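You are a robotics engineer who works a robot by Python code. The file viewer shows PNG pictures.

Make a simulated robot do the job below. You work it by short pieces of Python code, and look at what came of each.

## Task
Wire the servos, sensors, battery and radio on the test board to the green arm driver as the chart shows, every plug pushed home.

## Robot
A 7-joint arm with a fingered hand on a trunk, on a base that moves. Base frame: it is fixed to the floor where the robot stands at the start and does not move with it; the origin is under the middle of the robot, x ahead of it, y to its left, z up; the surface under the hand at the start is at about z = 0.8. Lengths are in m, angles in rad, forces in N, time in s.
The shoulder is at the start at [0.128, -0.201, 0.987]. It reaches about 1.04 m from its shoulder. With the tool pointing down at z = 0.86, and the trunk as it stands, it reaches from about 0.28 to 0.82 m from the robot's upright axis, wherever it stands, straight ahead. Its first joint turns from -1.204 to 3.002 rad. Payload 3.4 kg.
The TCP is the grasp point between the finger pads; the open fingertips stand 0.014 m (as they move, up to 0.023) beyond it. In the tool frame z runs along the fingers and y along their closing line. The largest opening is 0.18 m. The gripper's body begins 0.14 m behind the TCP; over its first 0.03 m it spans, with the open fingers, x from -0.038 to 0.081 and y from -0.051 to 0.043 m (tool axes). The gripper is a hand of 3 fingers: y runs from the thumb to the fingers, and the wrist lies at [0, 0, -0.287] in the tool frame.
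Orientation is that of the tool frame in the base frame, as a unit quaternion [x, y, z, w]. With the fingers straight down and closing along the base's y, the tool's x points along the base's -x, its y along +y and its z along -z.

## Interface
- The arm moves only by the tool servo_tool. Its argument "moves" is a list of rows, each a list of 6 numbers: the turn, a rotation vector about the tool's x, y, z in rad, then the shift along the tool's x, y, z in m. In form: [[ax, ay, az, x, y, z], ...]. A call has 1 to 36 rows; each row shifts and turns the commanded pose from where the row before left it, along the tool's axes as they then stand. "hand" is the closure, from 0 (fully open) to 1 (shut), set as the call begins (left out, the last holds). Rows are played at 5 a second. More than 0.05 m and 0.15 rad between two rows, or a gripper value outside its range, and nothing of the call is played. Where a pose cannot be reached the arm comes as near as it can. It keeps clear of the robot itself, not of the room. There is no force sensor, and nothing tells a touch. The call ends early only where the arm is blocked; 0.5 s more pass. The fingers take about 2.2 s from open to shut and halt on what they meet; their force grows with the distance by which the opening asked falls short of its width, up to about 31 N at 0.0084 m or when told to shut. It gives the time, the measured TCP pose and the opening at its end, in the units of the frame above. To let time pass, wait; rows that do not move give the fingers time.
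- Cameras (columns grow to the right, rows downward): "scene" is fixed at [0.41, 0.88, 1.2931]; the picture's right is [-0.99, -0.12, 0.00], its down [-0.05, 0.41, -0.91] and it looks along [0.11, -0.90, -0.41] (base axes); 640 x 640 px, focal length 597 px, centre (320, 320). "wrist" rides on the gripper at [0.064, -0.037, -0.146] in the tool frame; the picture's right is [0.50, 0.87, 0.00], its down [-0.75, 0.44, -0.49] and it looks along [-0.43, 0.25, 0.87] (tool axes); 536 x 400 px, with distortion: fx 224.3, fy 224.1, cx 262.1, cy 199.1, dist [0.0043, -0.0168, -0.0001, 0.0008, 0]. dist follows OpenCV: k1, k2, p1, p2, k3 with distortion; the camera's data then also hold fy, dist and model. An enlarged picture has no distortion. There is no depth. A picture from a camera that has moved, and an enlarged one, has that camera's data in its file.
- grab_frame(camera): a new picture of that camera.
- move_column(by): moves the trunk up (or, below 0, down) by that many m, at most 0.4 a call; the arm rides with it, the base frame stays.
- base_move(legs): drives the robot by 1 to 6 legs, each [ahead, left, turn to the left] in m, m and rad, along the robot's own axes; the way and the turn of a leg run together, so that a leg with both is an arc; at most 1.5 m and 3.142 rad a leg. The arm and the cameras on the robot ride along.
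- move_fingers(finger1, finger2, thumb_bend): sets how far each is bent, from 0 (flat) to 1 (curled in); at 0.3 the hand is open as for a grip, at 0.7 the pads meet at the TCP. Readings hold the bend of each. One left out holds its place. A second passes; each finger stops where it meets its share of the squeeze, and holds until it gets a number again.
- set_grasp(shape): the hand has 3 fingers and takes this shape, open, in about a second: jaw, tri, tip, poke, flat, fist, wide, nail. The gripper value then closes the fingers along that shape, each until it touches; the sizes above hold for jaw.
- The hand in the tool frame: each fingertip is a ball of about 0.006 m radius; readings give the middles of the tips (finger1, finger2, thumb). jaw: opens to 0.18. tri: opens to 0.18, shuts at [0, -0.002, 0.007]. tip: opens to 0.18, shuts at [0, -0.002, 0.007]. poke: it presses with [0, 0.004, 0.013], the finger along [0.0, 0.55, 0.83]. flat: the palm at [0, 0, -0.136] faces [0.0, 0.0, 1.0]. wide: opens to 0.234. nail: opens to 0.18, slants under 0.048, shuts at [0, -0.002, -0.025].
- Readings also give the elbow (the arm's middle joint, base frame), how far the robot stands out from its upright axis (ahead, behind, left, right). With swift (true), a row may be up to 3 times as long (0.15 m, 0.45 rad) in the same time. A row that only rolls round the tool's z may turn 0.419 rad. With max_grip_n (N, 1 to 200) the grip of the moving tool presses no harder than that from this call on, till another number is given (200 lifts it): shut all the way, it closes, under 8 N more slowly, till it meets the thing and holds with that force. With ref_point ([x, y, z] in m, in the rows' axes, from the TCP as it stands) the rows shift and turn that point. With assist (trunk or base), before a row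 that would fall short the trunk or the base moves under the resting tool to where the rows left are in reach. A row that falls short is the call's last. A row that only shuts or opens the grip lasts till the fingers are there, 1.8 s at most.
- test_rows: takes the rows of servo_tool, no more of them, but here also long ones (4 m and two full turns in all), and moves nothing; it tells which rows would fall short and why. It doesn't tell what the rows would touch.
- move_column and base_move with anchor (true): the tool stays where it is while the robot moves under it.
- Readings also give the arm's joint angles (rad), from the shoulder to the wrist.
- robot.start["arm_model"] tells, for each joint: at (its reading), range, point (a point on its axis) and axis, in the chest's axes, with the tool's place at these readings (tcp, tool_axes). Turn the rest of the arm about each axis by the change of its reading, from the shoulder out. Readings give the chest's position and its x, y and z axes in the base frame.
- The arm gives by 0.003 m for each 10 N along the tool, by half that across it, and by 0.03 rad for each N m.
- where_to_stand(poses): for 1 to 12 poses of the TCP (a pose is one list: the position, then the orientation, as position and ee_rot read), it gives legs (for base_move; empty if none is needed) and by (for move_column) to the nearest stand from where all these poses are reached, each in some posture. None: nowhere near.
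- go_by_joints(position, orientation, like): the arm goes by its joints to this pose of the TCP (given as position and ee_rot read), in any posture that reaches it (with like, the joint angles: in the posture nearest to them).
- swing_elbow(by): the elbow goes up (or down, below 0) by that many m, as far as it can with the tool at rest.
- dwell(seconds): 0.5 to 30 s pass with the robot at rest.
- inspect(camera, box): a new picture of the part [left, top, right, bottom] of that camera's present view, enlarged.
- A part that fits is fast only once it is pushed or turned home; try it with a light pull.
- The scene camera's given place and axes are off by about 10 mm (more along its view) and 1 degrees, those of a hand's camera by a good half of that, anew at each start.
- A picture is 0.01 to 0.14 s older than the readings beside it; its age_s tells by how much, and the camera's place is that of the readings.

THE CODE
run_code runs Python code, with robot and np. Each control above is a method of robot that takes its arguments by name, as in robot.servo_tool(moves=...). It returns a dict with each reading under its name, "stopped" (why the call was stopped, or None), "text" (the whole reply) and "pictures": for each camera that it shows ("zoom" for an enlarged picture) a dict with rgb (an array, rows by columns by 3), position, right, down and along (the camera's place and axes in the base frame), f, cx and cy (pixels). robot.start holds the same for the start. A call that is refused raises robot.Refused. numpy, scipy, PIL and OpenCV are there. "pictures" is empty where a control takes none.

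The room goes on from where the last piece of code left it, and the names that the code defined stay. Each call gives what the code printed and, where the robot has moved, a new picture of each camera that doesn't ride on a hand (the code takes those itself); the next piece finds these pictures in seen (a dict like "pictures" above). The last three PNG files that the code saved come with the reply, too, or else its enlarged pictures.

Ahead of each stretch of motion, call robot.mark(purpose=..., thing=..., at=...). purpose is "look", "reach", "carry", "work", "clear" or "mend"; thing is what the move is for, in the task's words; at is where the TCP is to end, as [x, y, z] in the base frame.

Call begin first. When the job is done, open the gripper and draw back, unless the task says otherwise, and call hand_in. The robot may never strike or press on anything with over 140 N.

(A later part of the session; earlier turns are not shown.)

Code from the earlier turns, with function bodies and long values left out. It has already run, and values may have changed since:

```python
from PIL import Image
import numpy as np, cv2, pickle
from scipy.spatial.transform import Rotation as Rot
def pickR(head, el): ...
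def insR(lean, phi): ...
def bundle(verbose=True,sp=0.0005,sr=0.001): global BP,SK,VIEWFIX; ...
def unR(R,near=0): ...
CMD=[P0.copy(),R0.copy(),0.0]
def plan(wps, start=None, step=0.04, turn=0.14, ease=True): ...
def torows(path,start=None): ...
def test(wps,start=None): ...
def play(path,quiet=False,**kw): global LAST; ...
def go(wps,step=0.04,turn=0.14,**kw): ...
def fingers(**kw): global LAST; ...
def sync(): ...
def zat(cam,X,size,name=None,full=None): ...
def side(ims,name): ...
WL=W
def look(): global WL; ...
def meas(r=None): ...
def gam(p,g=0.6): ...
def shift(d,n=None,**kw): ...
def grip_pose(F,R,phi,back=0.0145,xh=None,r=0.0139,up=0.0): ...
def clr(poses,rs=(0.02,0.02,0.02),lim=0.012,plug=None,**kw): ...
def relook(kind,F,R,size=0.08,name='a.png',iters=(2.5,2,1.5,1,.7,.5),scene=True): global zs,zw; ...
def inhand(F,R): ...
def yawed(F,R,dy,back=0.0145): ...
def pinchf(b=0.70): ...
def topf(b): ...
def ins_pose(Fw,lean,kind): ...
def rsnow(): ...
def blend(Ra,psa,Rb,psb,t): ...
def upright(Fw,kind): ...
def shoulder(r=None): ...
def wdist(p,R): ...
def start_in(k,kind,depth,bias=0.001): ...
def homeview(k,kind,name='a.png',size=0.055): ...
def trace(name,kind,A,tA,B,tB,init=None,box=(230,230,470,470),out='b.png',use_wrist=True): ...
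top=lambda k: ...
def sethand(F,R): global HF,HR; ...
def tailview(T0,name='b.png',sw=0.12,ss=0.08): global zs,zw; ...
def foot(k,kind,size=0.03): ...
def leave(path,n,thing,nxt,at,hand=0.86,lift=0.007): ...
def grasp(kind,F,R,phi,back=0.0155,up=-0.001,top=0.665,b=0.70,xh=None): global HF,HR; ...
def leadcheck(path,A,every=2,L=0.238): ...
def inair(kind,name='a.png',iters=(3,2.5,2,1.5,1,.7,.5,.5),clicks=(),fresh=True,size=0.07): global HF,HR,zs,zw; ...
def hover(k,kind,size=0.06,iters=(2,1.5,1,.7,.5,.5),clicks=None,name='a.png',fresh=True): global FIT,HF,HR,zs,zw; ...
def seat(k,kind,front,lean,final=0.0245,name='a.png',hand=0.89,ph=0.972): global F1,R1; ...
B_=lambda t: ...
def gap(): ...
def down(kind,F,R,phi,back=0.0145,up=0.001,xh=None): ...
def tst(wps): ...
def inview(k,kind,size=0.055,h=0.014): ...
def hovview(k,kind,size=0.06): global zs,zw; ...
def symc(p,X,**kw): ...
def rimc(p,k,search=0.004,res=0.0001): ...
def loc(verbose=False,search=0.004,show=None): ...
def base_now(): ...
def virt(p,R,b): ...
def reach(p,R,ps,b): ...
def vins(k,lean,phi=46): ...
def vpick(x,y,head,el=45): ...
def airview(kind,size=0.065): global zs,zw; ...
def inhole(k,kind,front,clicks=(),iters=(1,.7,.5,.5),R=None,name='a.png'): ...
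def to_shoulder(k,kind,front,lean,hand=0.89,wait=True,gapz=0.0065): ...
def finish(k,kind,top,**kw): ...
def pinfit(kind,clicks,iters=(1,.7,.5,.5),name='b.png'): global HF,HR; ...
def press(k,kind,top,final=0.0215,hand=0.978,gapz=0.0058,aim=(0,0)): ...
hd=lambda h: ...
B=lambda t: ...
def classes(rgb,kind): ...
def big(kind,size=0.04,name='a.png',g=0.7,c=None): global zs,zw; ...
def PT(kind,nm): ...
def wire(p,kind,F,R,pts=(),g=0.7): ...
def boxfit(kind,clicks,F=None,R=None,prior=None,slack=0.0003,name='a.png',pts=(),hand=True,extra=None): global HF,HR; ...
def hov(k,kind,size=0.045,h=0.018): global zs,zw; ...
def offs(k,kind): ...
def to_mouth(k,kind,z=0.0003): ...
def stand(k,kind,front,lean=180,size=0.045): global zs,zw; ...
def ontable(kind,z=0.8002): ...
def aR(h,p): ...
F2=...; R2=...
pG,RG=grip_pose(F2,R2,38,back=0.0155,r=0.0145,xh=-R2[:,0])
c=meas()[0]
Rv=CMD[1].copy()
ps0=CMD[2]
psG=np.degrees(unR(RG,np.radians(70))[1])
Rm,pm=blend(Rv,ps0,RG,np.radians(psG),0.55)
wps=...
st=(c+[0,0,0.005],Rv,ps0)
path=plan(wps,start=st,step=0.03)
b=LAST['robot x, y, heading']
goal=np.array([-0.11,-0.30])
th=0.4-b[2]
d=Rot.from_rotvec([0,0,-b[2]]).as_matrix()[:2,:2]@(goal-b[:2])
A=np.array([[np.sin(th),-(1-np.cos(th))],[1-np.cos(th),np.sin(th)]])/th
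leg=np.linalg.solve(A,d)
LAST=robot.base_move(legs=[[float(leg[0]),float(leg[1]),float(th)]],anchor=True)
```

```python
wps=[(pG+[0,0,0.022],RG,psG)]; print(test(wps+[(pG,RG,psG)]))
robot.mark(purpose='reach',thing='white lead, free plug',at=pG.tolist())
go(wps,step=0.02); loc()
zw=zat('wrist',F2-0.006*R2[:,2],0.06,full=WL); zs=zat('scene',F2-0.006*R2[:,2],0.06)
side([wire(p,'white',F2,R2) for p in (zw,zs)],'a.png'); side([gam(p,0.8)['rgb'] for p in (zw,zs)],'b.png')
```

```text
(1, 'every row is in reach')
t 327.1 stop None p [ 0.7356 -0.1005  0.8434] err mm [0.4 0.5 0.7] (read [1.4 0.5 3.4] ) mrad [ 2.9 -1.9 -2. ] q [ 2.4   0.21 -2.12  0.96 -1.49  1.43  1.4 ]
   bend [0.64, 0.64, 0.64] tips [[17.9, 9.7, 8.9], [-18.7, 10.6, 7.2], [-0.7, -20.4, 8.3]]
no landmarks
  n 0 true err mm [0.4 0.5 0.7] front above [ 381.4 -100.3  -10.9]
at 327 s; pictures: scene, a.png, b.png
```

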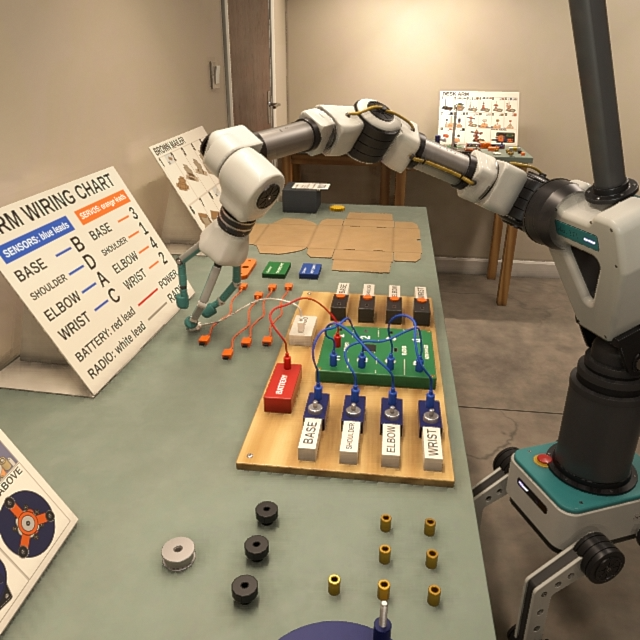

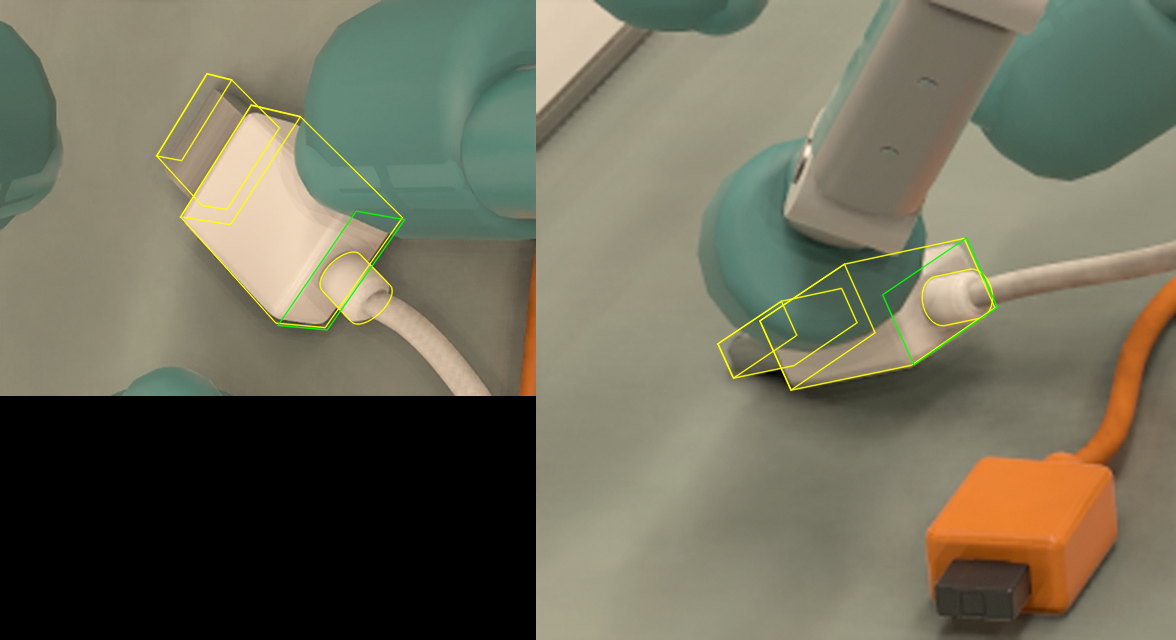

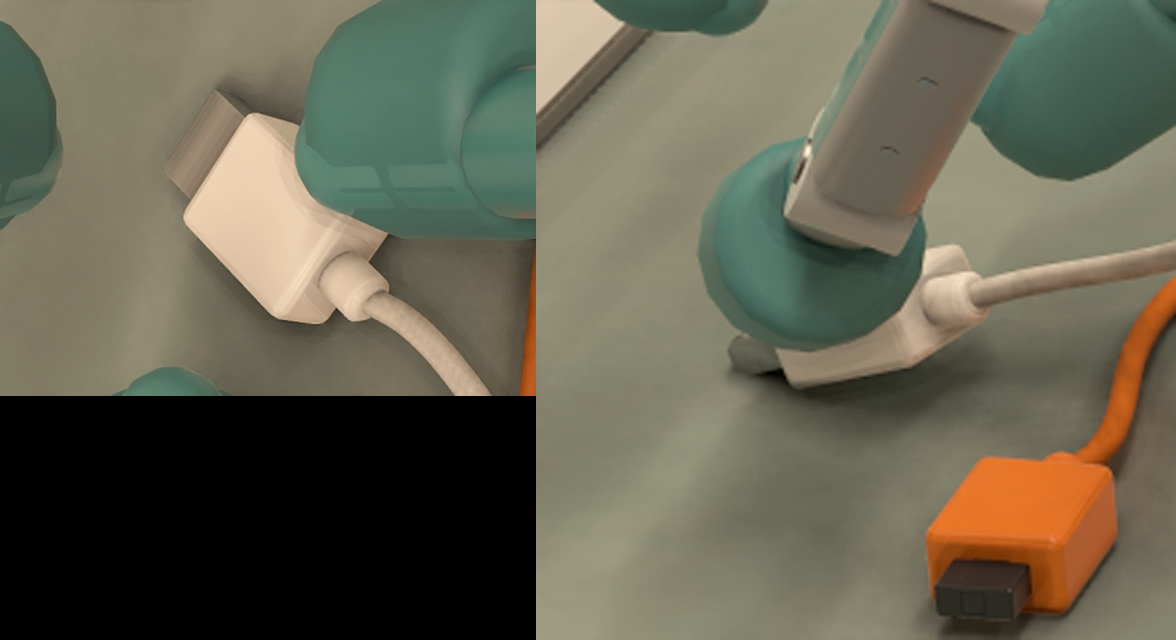

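```python
F3,R3=boxfit('white',[('w','ft2',(184,215)),('w','ft1',(250,113)),('w','rt2',(279,319)),('w','rb2',(322,324)),('w','B',(379,298)),('w','nt2',(166,171)),('w','nt1',(218,90)),('s','fb2',(261,388)),('s','rb2',(376,367)),('s','rt1',(424,244)),('s','B',(442,292))],F=F2,R=R2,prior=ontable('white'),hand=False,slack=0.0008)
F4,R4=relook('white',F3,R3,size=0.06,name='b.png',iters=(1.5,1,.7,.5))
print((F3-F2)*1e3)
```

```text
res mm [0.8 0.3 0.2 0.6 0.8 0.6 0.9 0.6 1.  0.4 0.2] off [ 0.1  0.3 -0.7] F [ 0.7457 -0.1051  0.8052] head -18.8 pitch 23.8 x [0.325 0.946 0.008]
F [ 0.7463 -0.1053  0.8047] moved [ 0.6 -0.3 -0.5] head -19.8 pitch down 21.7 x [0.3393 0.9407 0.0013] off [-0.5 -0.3  0.2] [82, 74]
[-0.0842  0.5792  0.0135]
at 327 s; pictures: a.png, b.png
```

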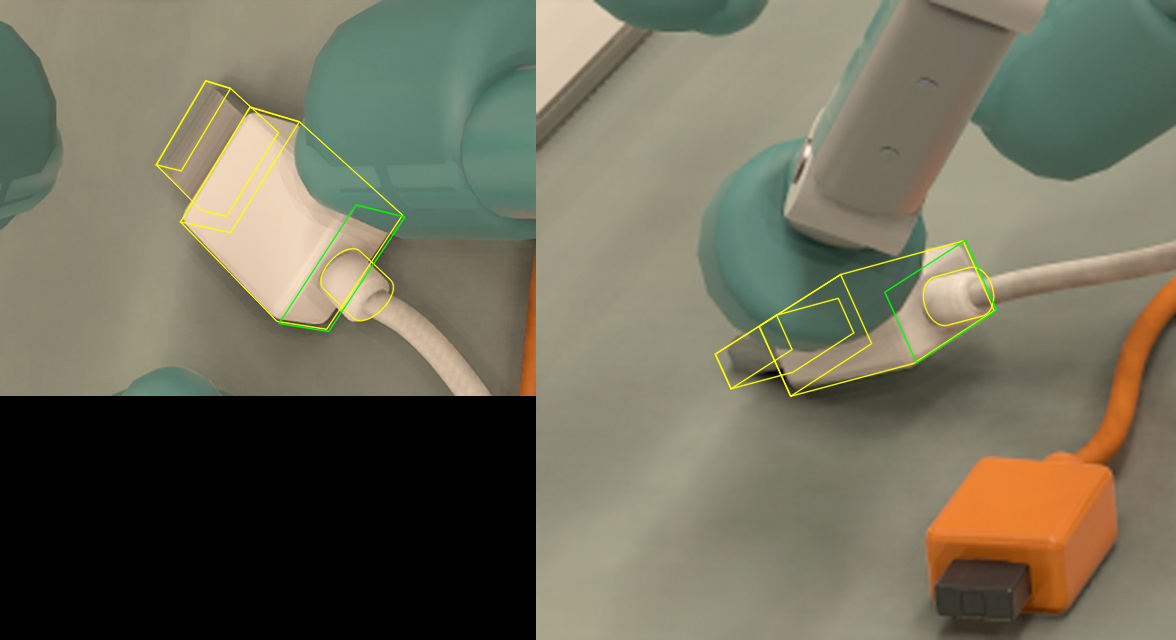

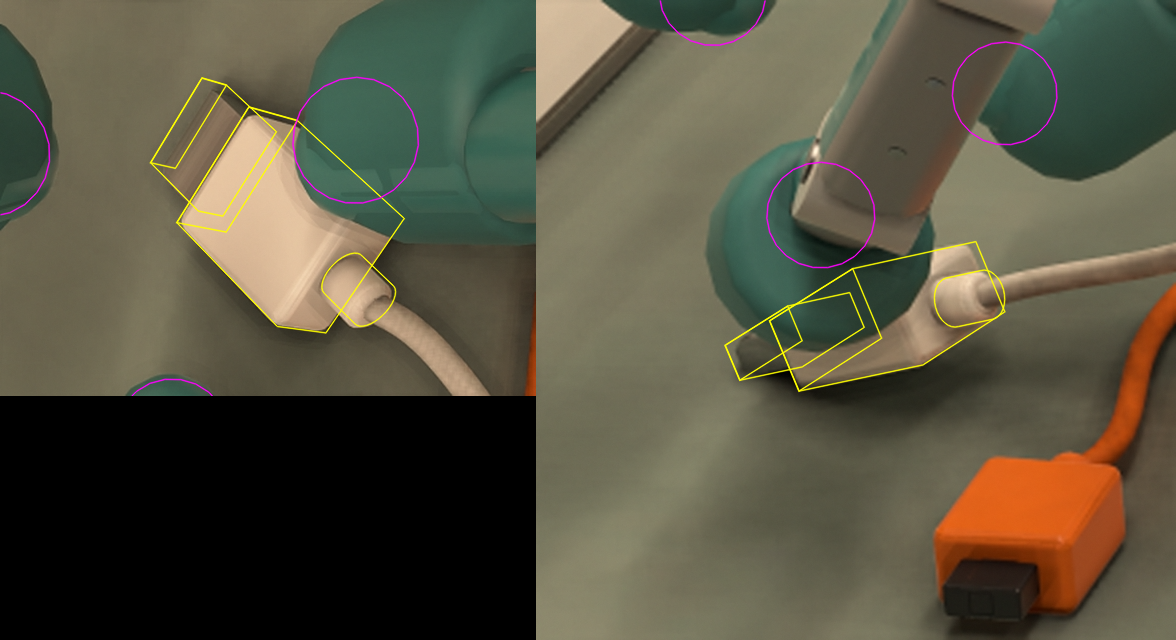

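```python
Ft=(F3+F4)/2; Rt_=aR(-19.4,22.5)
p_,R_=grip_pose(Ft,Rt_,39,back=0.015,up=0.0003,r=0.0162); print(p_,clr([(p_,R_)],rs=rsnow()))
F5,R5=down('white',Ft,Rt_,39,back=0.015,up=0.0003)
```

```text
[ 0.7366 -0.1019  0.821 ] {'table': (3.5, 'f1.0', 0)}
t 328.2 stop None p [ 0.737  -0.1034  0.8214] err mm [ 0.4 -1.5  0.4] (read [ 1.8 -1.7  0.3] ) mrad [-4.6 -0.8  1.7] q [ 2.38  0.26 -2.11  1.01 -1.5   1.37  1.41]
   bend [0.64, 0.64, 0.64] tips [[17.9, 9.7, 8.9], [-18.7, 10.6, 7.2], [-0.7, -20.4, 8.3]]
no landmarks
  n 0 true err mm [ 0.4 -1.5  0.4] front above [ 382.6 -102.1  -33.1]
F [ 0.7469 -0.1055  0.8039] moved [ 0.9 -0.3 -1. ] head -18.6 pitch down 23.5 x [0.3207 0.9472 0.0038] off [ 0.2 -0.1  0.4] [66, 25]
to go mm [ 0.5  1.2 -1.4] tips z [0.809  0.8099 0.8239]
at 328 s; pictures: scene, a.png
```

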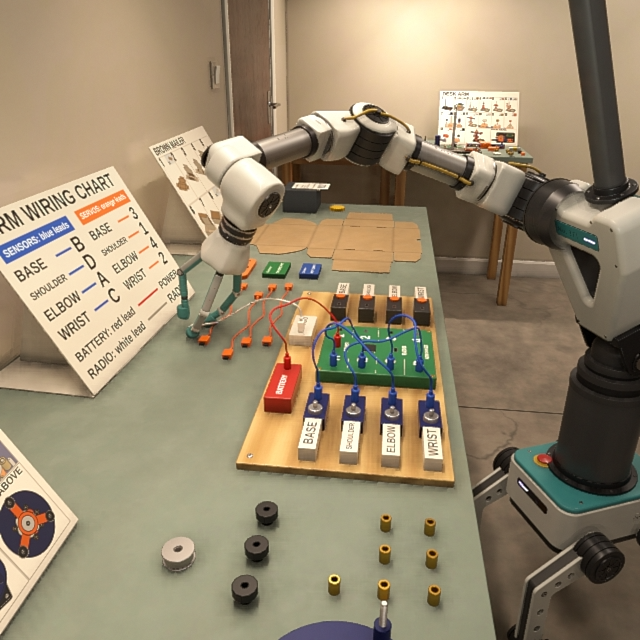

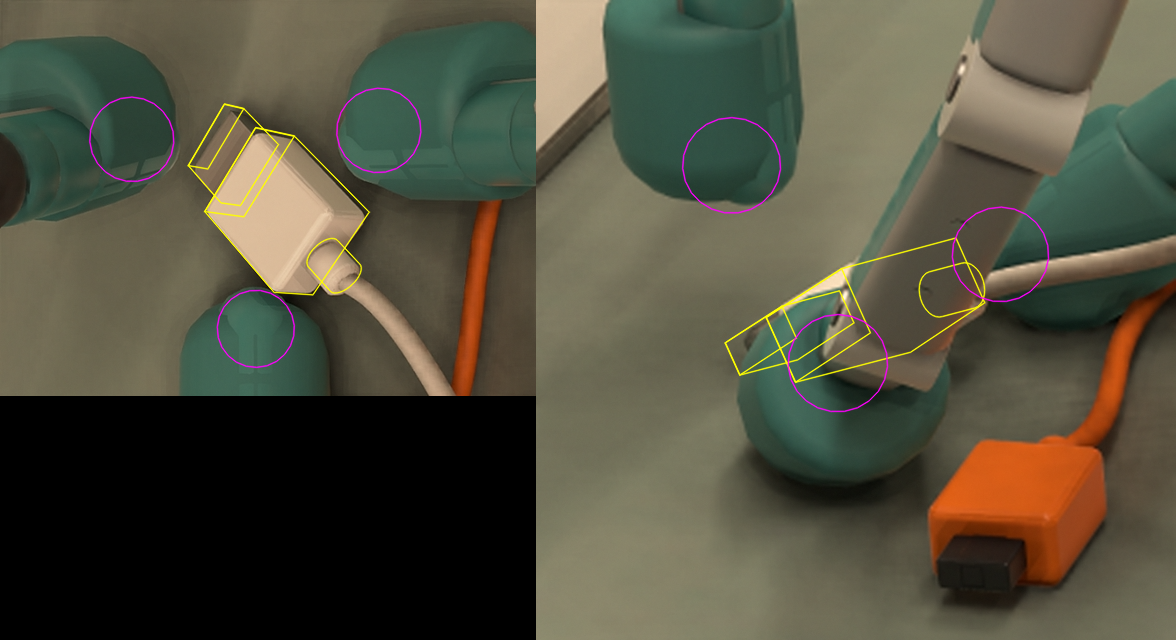

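```python
robot.mark(purpose='reach',thing='white lead, free plug',at=CMD[0].tolist())
fingers(finger1=.688,finger2=.688,thumb_bend=.67); print(gap())
F6,R6=relook('white',F5+0.001*R5[:,2],R5,size=0.055); HF,HR=inhand(F6,R6); big('white',name='b.png')
```

```text
t 329.3 stop None p [ 0.737  -0.1035  0.8212] err mm [ 0.4 -1.6  0.2] (read [ 1.8 -1.8  0.1] ) mrad [-3.9 -0.3  2. ] q [ 2.38  0.26 -2.11  1.01 -1.5   1.37  1.41]
   bend [0.67, 0.67, 0.68] tips [[10.9, 5.1, 7.8], [-12.3, 5.1, 7.6], [0.3, -12.7, 8.5]]
0.023200862052949668
F [ 0.7502 -0.1059  0.8032] moved [ 2.4 -0.1 -0.3] head -16.9 pitch down 22.7 x [ 0.1722  0.9491 -0.2637] off [-0.9 -0.1 -0.4] [52, 7]
phi 38.7 skew -2.3 pinch side/up/back [ 0.9  2.6 16.3] x axis [-0.95  0.26  0.16]
at 329 s; pictures: scene, a.png, b.png
```

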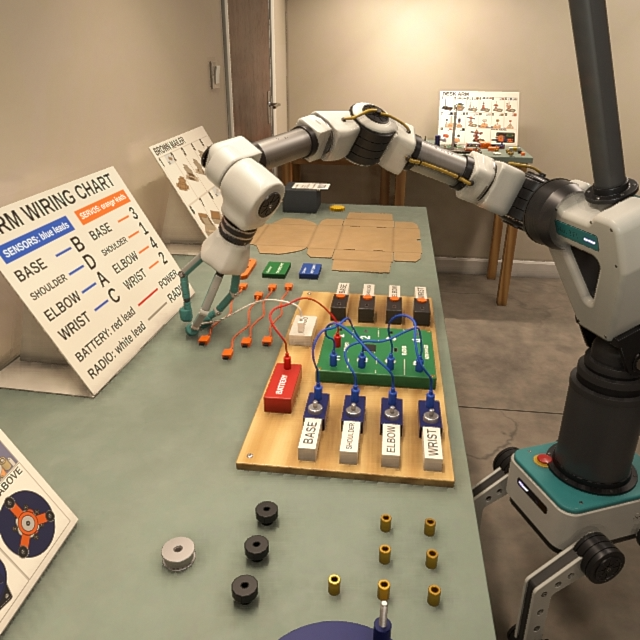

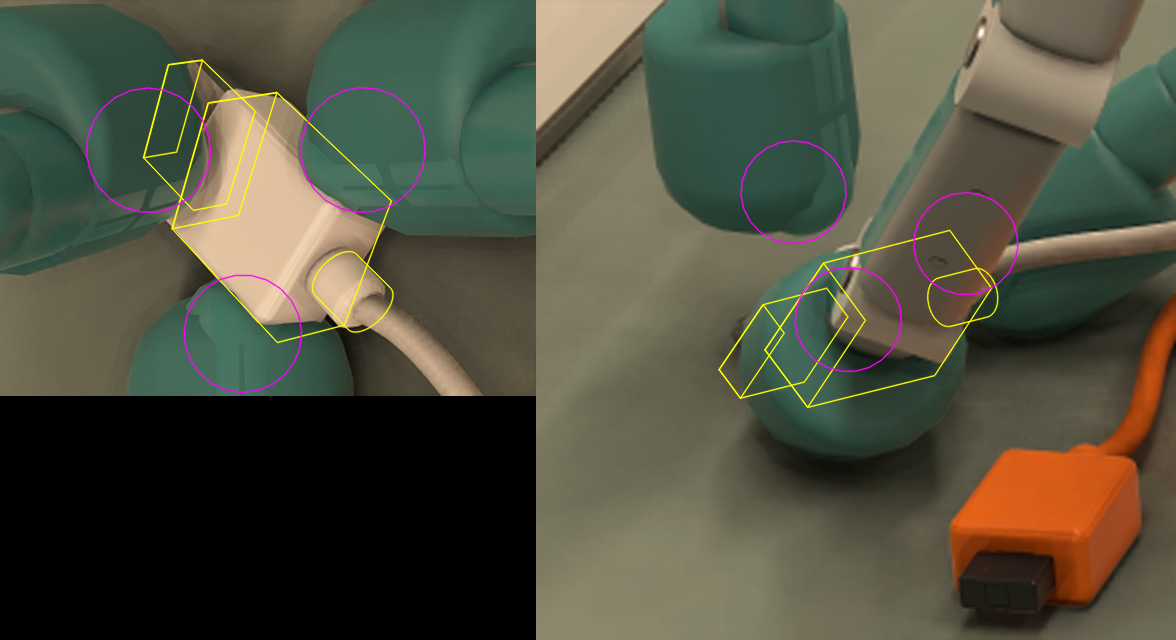

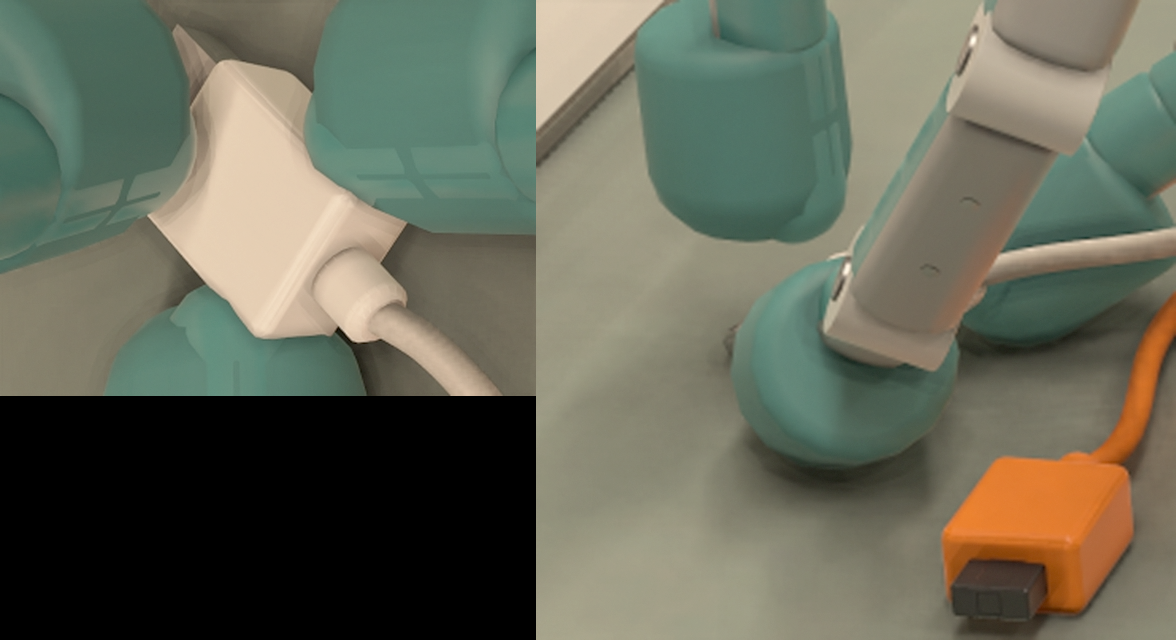

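```python
F6,R6=boxfit('white',[('w','ft1',(222,61)),('w','ft2',(150,215)),('w','rt1',(347,197)),('w','rt2',(262,337)),('w','rb1',(405,223)),('w','rb2',(333,335)),('w','fb1',(290,75)),('w','B',(390,318)),('w','nt1',(177,27))],F=F5+0.002*R5[:,2],R=R5,prior=ontable('white'))
print([round(np.linalg.norm(np.subtract(*np.array(robot.dwell.__self__.start['fingertips'])[:2])),4)] if False else '')
pI,RI=ins_pose(SK['RADIO']+[0,0,0.015],180,'white'); print(pI,np.degrees(unR(RI,np.radians(270))[1]),np.degrees(CMD[2]))
```

```text
res mm [0.3 0.5 0.2 0.9 2.2 1.2 0.  0.8 0.2] off [0. 0. 0.] F [ 0.7492 -0.1069  0.8057] head -16.9 pitch 25.5 x [ 0.271  0.962 -0.044]
phi 35.9 skew -2.2 pinch side/up/back [-0.4 -0.1 14.8] x axis [-1.    0.07  0.01]
roll -0.6

[0.3611 0.0006 0.8675] 264.2657672805206 70.60000000000001
at 329 s; pictures: a.png
```

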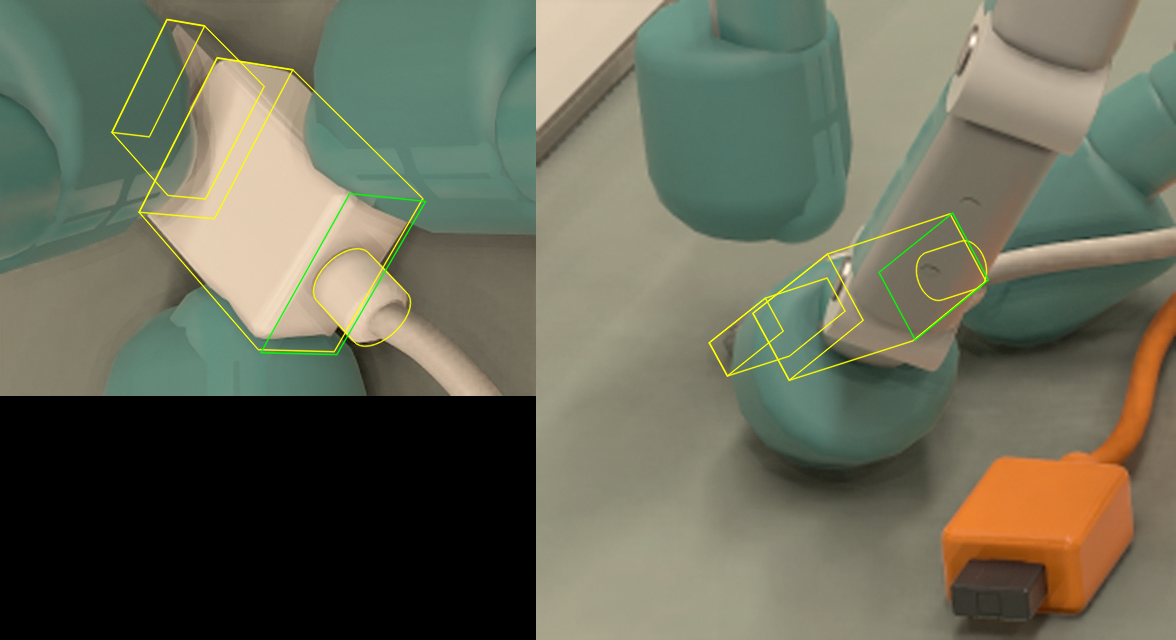

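```python
sync(); c=CMD[0].copy(); Rc=CMD[1].copy()
def carry(v):
    w=[(c+[-0.008,0.003,0.035],Rc,70.6)]
    for p,h,e in v: w.append((np.array(p),pickR(h,e),h+90))
    return w+[(pI+[0.004,-0.002,0.05],insR(174,28),264),(pI+[0,0,0.02],RI,264.3)]
for v in ([((0.655,-0.075,0.96),15,62),((0.55,-0.045,1.02),85,62),((0.45,-0.025,1.0),150,85)],[((0.66,-0.07,0.96),15,66),((0.56,-0.02,1.01),80,70),((0.45,-0.01,0.99),150,92)]):
    wps=carry(v); path=plan(wps,step=0.028,turn=0.12); print(len(path),test(wps)); print(clr(path,rs=rsnow(),plug='white')); print(leadcheck(path,top('radio'),every=3))
```

```text
36 (11, 'every row is in reach')
{}
['0.179/r65/19f0.0', '0.156/r55/19f0.0', '0.147/r50/20f0.0', '0.150/r48/19f1.0', '0.156/r45/19f1.0', '0.157/r43/21f1.0', '0.155/r43/20f0.0', '0.155/r44/19f0.0', '0.157/r48/19f0.0', '0.165/r58/20f0.0', '0.176/r54/21f1.0', '0.175/r51/21f1.0']
35 (11, 'every row is in reach')
{}
['0.190/r64/19f0.0', '0.163/r60/19f0.0', '0.152/r53/20f0.0', '0.149/r49/20f1.0', '0.151/r47/20f1.0', '0.152/r45/20f1.0', '0.149/r43/20f0.0', '0.149/r43/20f0.0', '0.150/r46/20f0.0', '0.160/r54/20f0.0', '0.175/r55/21f1.0', '0.175/r51/21f1.0']
at 329 s; pictures: scene
```

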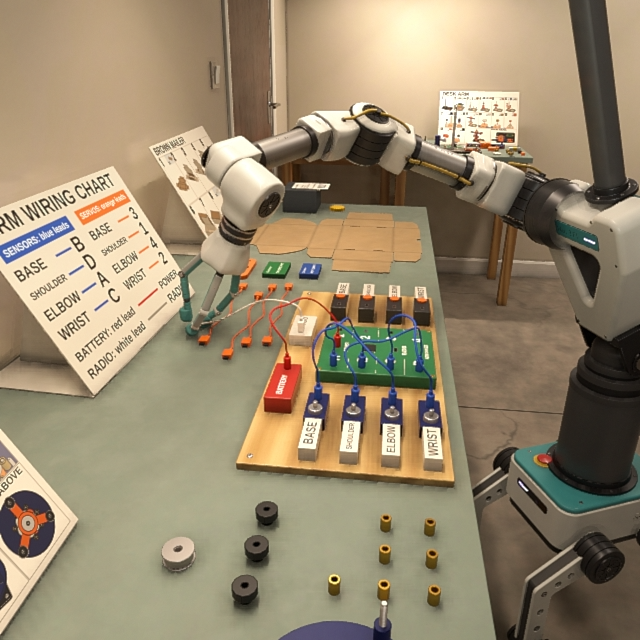

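```python
wps=carry([((0.655,-0.075,0.96),15,62),((0.55,-0.045,1.02),85,62),((0.45,-0.025,1.0),150,85)]); path=plan(wps,step=0.028,turn=0.12)
robot.mark(purpose='carry',thing='white lead to RADIO',at=pI.tolist())
play(path[:4],quiet=True); print(gap())
if gap()>0.0215:
    play(path[4:]); airview('white'); big('white',name='b.png')
```

```text
0.023820369434582666
t 337.7 stop None p [0.3627 0.0012 0.8876] err mm [1.6 0.6 0.1] (read [1.6 0.5 0.5] ) mrad [ 0.3 -2.8  0.9] q [ 2.59  0.02 -1.72  1.75 -1.51  1.66 -1.  ]
   bend [0.67, 0.67, 0.68] tips [[11.5, 4.7, 8.5], [-12.3, 5.1, 7.6], [0.3, -12.7, 8.5]]
  n 3 true err mm [ 1.1  0.9 -0.8] front above [ 1.1  0.9 34.2]
gap 23.8
at 338 s; pictures: scene, a.png, b.png
```

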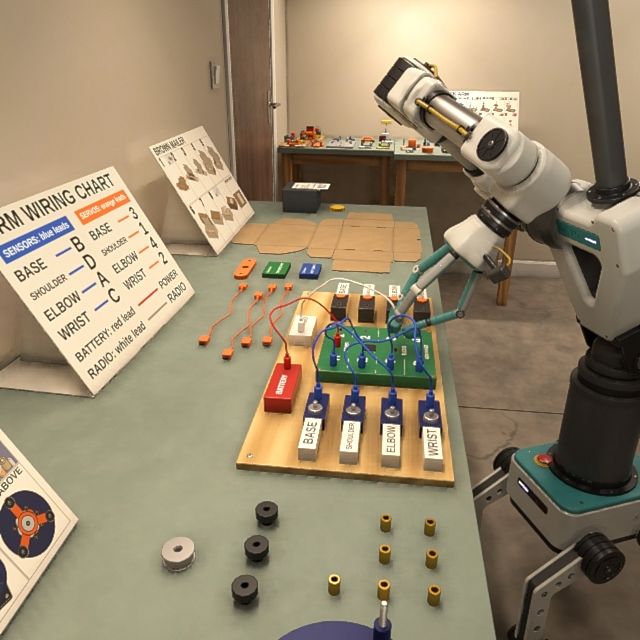

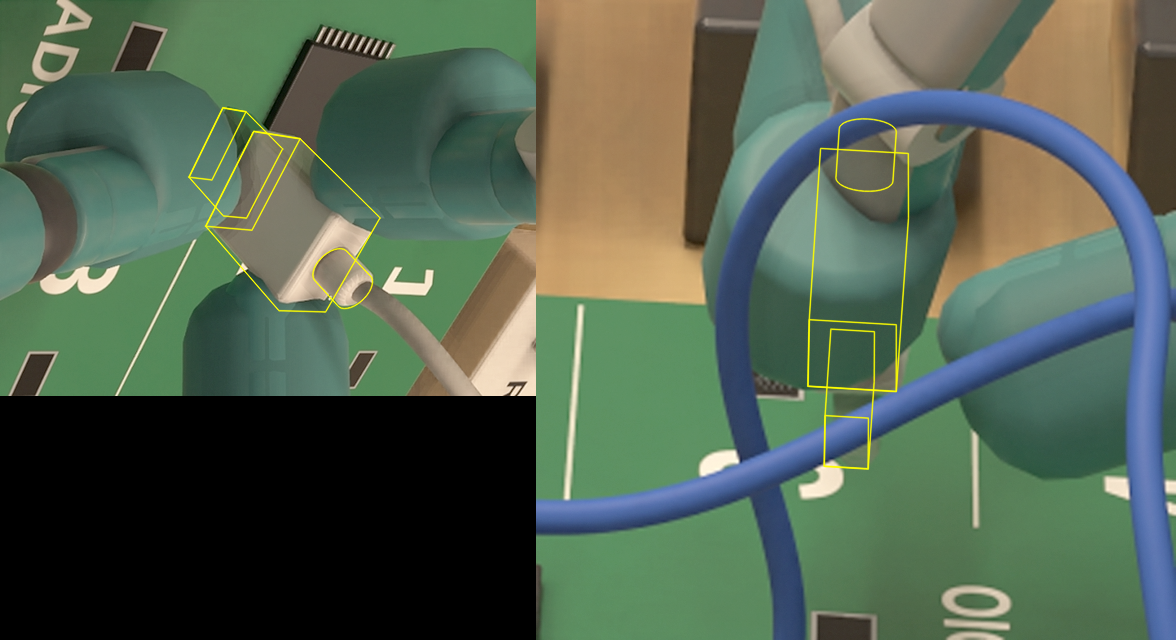

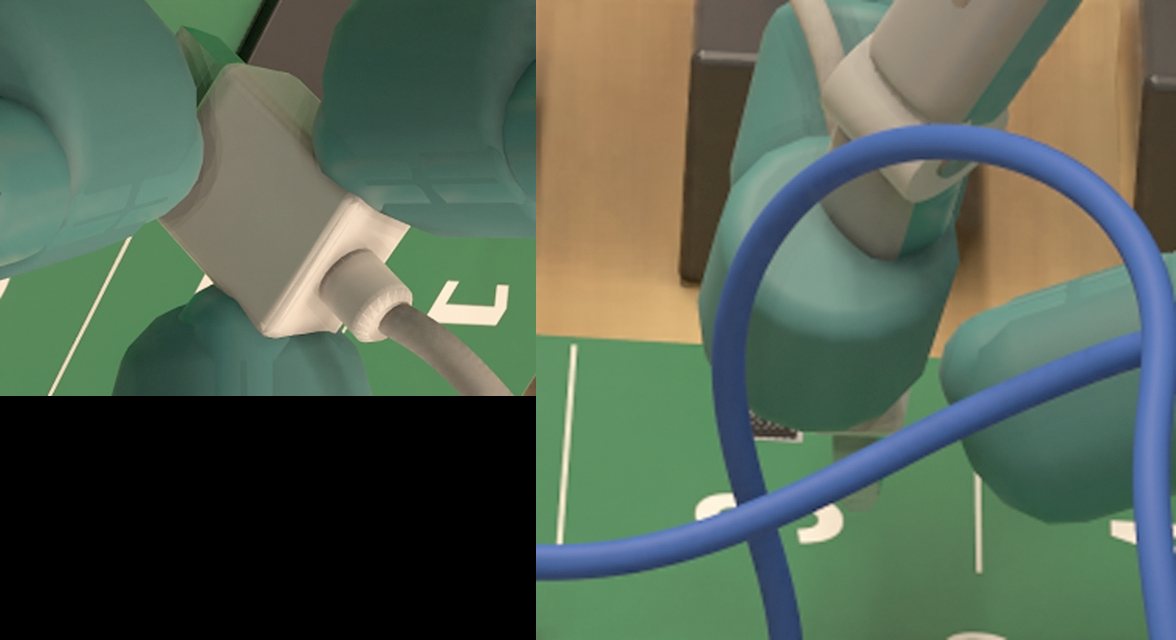

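```python
F6,R6=boxfit('white',[('w','ft1',(228,63)),('w','ft2',(158,219)),('w','rt1',(353,197)),('w','rt2',(268,337)),('w','rb2',(338,331)),('w','fb1',(295,75)),('w','B',(395,318)),('w','nt1',(183,28)),('s','ft1',(369,430)),('s','nm1',(322,511))],name='c.png')
offs('RADIO','white')
```

```text
res mm [0.3 0.8 0.3 0.7 1.2 0.1 0.7 0.2 0.1 0.1] off [-0.2  0.1 -0.1] F [0.37   0.0016 0.869 ] head 168.5 pitch 89.1 x [-0.005 -1.    -0.002]
phi 36.7 skew -2.2 pinch side/up/back [-1.  -0.8 14. ] x axis [-1.    0.09  0.02]
roll -1.7
tip [ 0.2  1.9 24.6] top leans [ 0.7 -0.1] yaw 1.1
at 338 s; pictures: c.png
```

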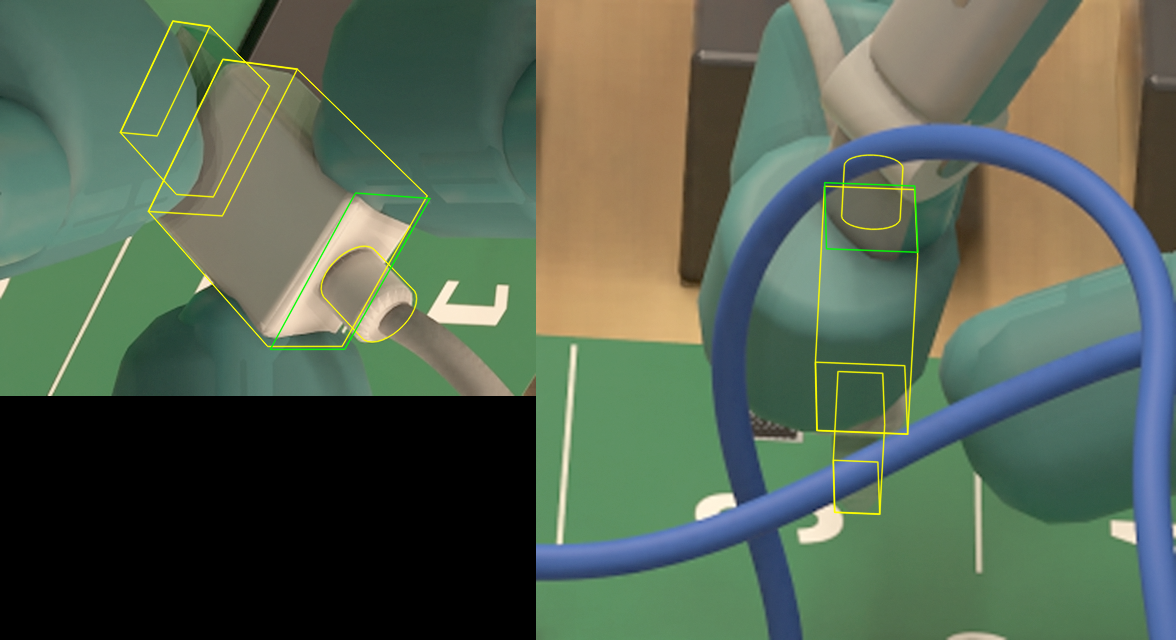

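```python
sync(); pI,RI=ins_pose(SK['RADIO']+[0,0,0.015],180,'white'); print(clr([(pI,RI),(pI-[0,0,0.012],RI)],rs=rsnow()))
go([(pI,RI)],step=0.008); loc(); hov('RADIO','white')
```

```text
{'driver': (1.2, 'f2.0', 1)}
t 338.8 stop None p [ 0.3619 -0.0008  0.866 ] err mm [ 0.3 -0.6 -0.9] (read [-0.3  1.1  0.4] ) mrad [-1.4  2.4 -2.2] q [ 2.57 -0.01 -1.74  1.76 -1.52  1.66 -0.95]
   bend [0.67, 0.67, 0.68] tips [[11.5, 4.7, 8.5], [-12.3, 5.1, 7.6], [0.3, -12.7, 8.5]]
  n 5 true err mm [-0.3  0.4  0.4] front above [-0.3  0.3 15.4]
tip [-0.4  0.3  5.4] top leans [0.1 0.2] yaw 0.1
at 339 s; pictures: scene, a.png, b.png
```

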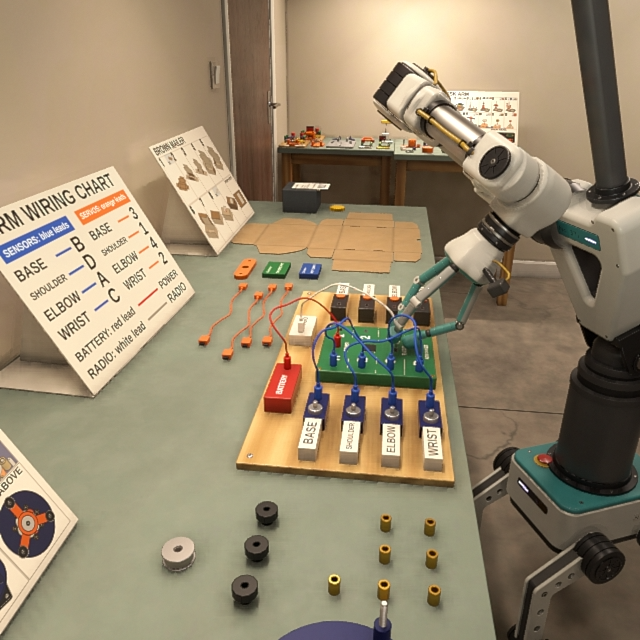

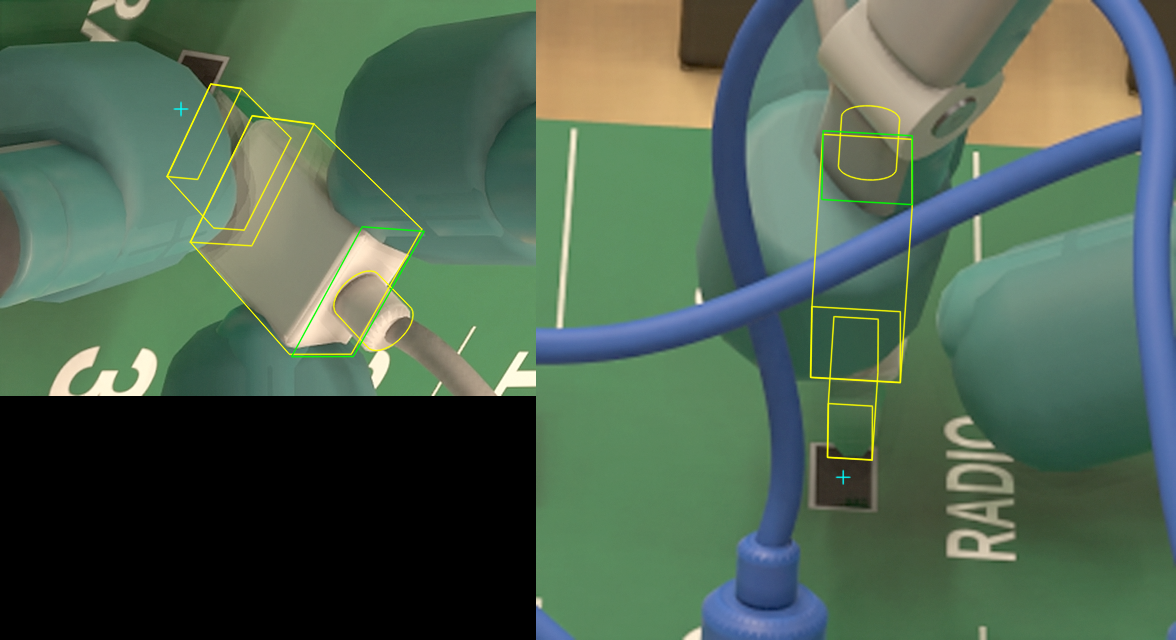

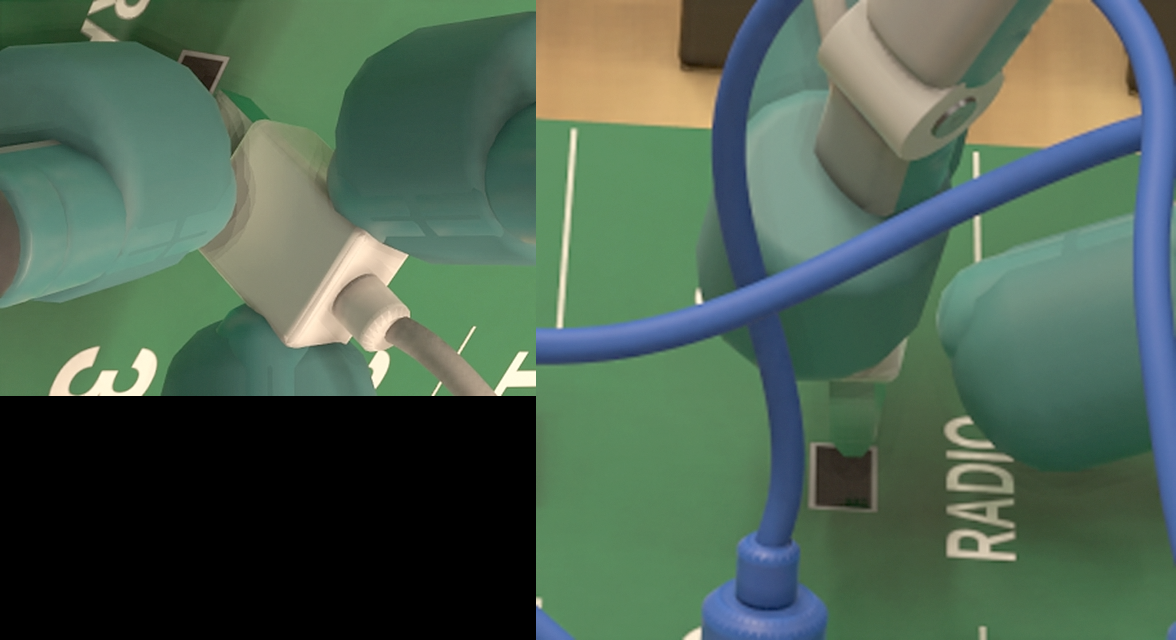

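```python
HF=HF+meas()[1].T@np.array([-0.0002,0,0.0002])
robot.mark(purpose='work',thing='white plug into RADIO',at=(SK['RADIO']+[0,0,0.033]).tolist())
to_mouth('RADIO','white')
```

```text
t 339.7 stop None p [ 0.3623 -0.0021  0.862 ] err mm [ 0.4 -2.  -0.1] (read [-0.7 -0.5 -0.1] ) mrad [ 3.1 -1.7 -6.2] q [ 2.56 -0.01 -1.75  1.76 -1.53  1.65 -0.94]
   bend [0.67, 0.67, 0.68] tips [[11.5, 4.7, 8.5], [-12.3, 5.1, 7.6], [0.3, -12.7, 8.5]]
  n 5 true err mm [ 0.2  0.5 -0.7] front above [0.3 0.6 9.6]
tip [ 0.3  0.6 -0.4] top leans [0. 0.] yaw -0.1
at 340 s; pictures: scene, a.png, b.png
```

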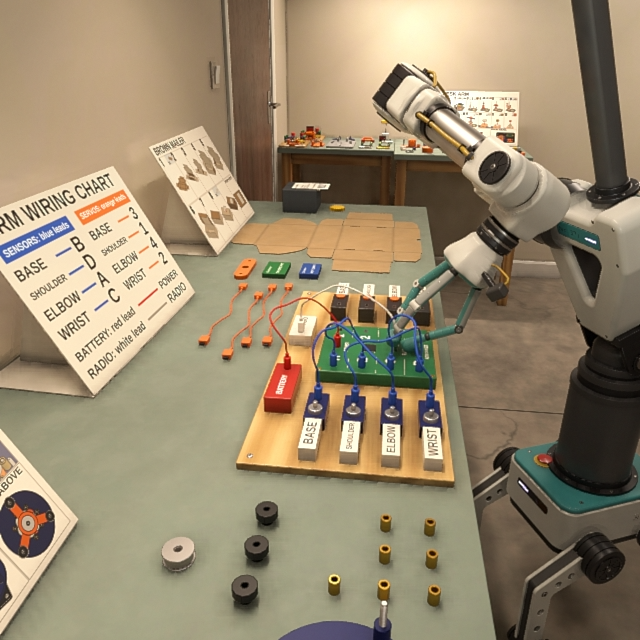

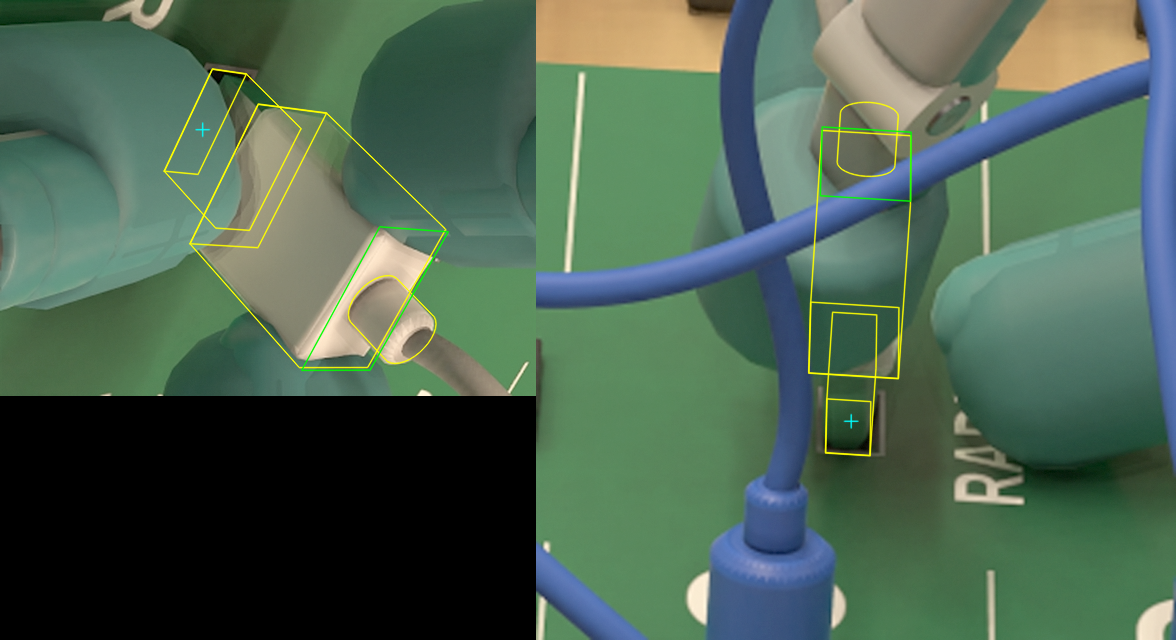

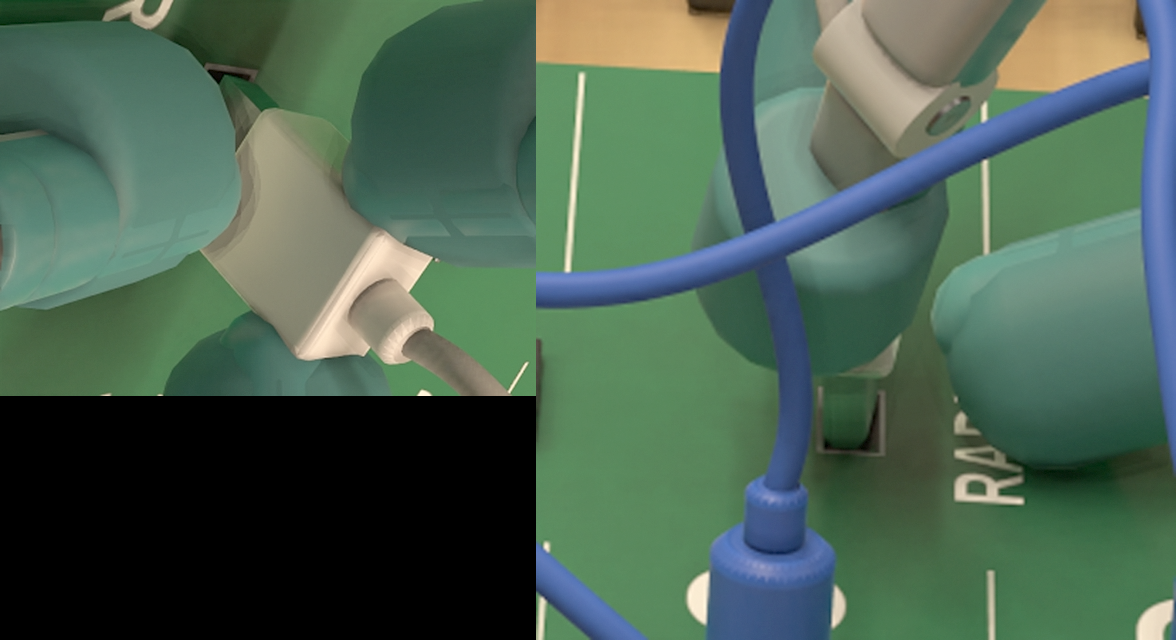

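```python
shift([-0.0002,-0.0004,-0.0068],3); loc(); hov('RADIO','white',size=0.04,h=0.012); print(gap())
```

```text
t 340.6 stop None p [ 0.3599 -0.0005  0.8574] err mm [-1.8  0.   2.1] (read [-1.1 -0.1  1.7] ) mrad [ 4.7 -5.1 -4.4] q [ 2.56 -0.01 -1.75  1.77 -1.54  1.65 -0.93]
   bend [0.67, 0.67, 0.68] tips [[12.2, 7.1, 8.1], [-12.4, 6.8, 8.0], [0.3, -12.7, 8.5]]
  n 5 true err mm [-0.9  0.3  1.9] front above [-1.   0.   5.4]
tip [-1.   0.  -4.6] top leans [-0.2 -0. ] yaw -0.1
0.024602032436365905
at 341 s; pictures: scene, a.png, b.png
```

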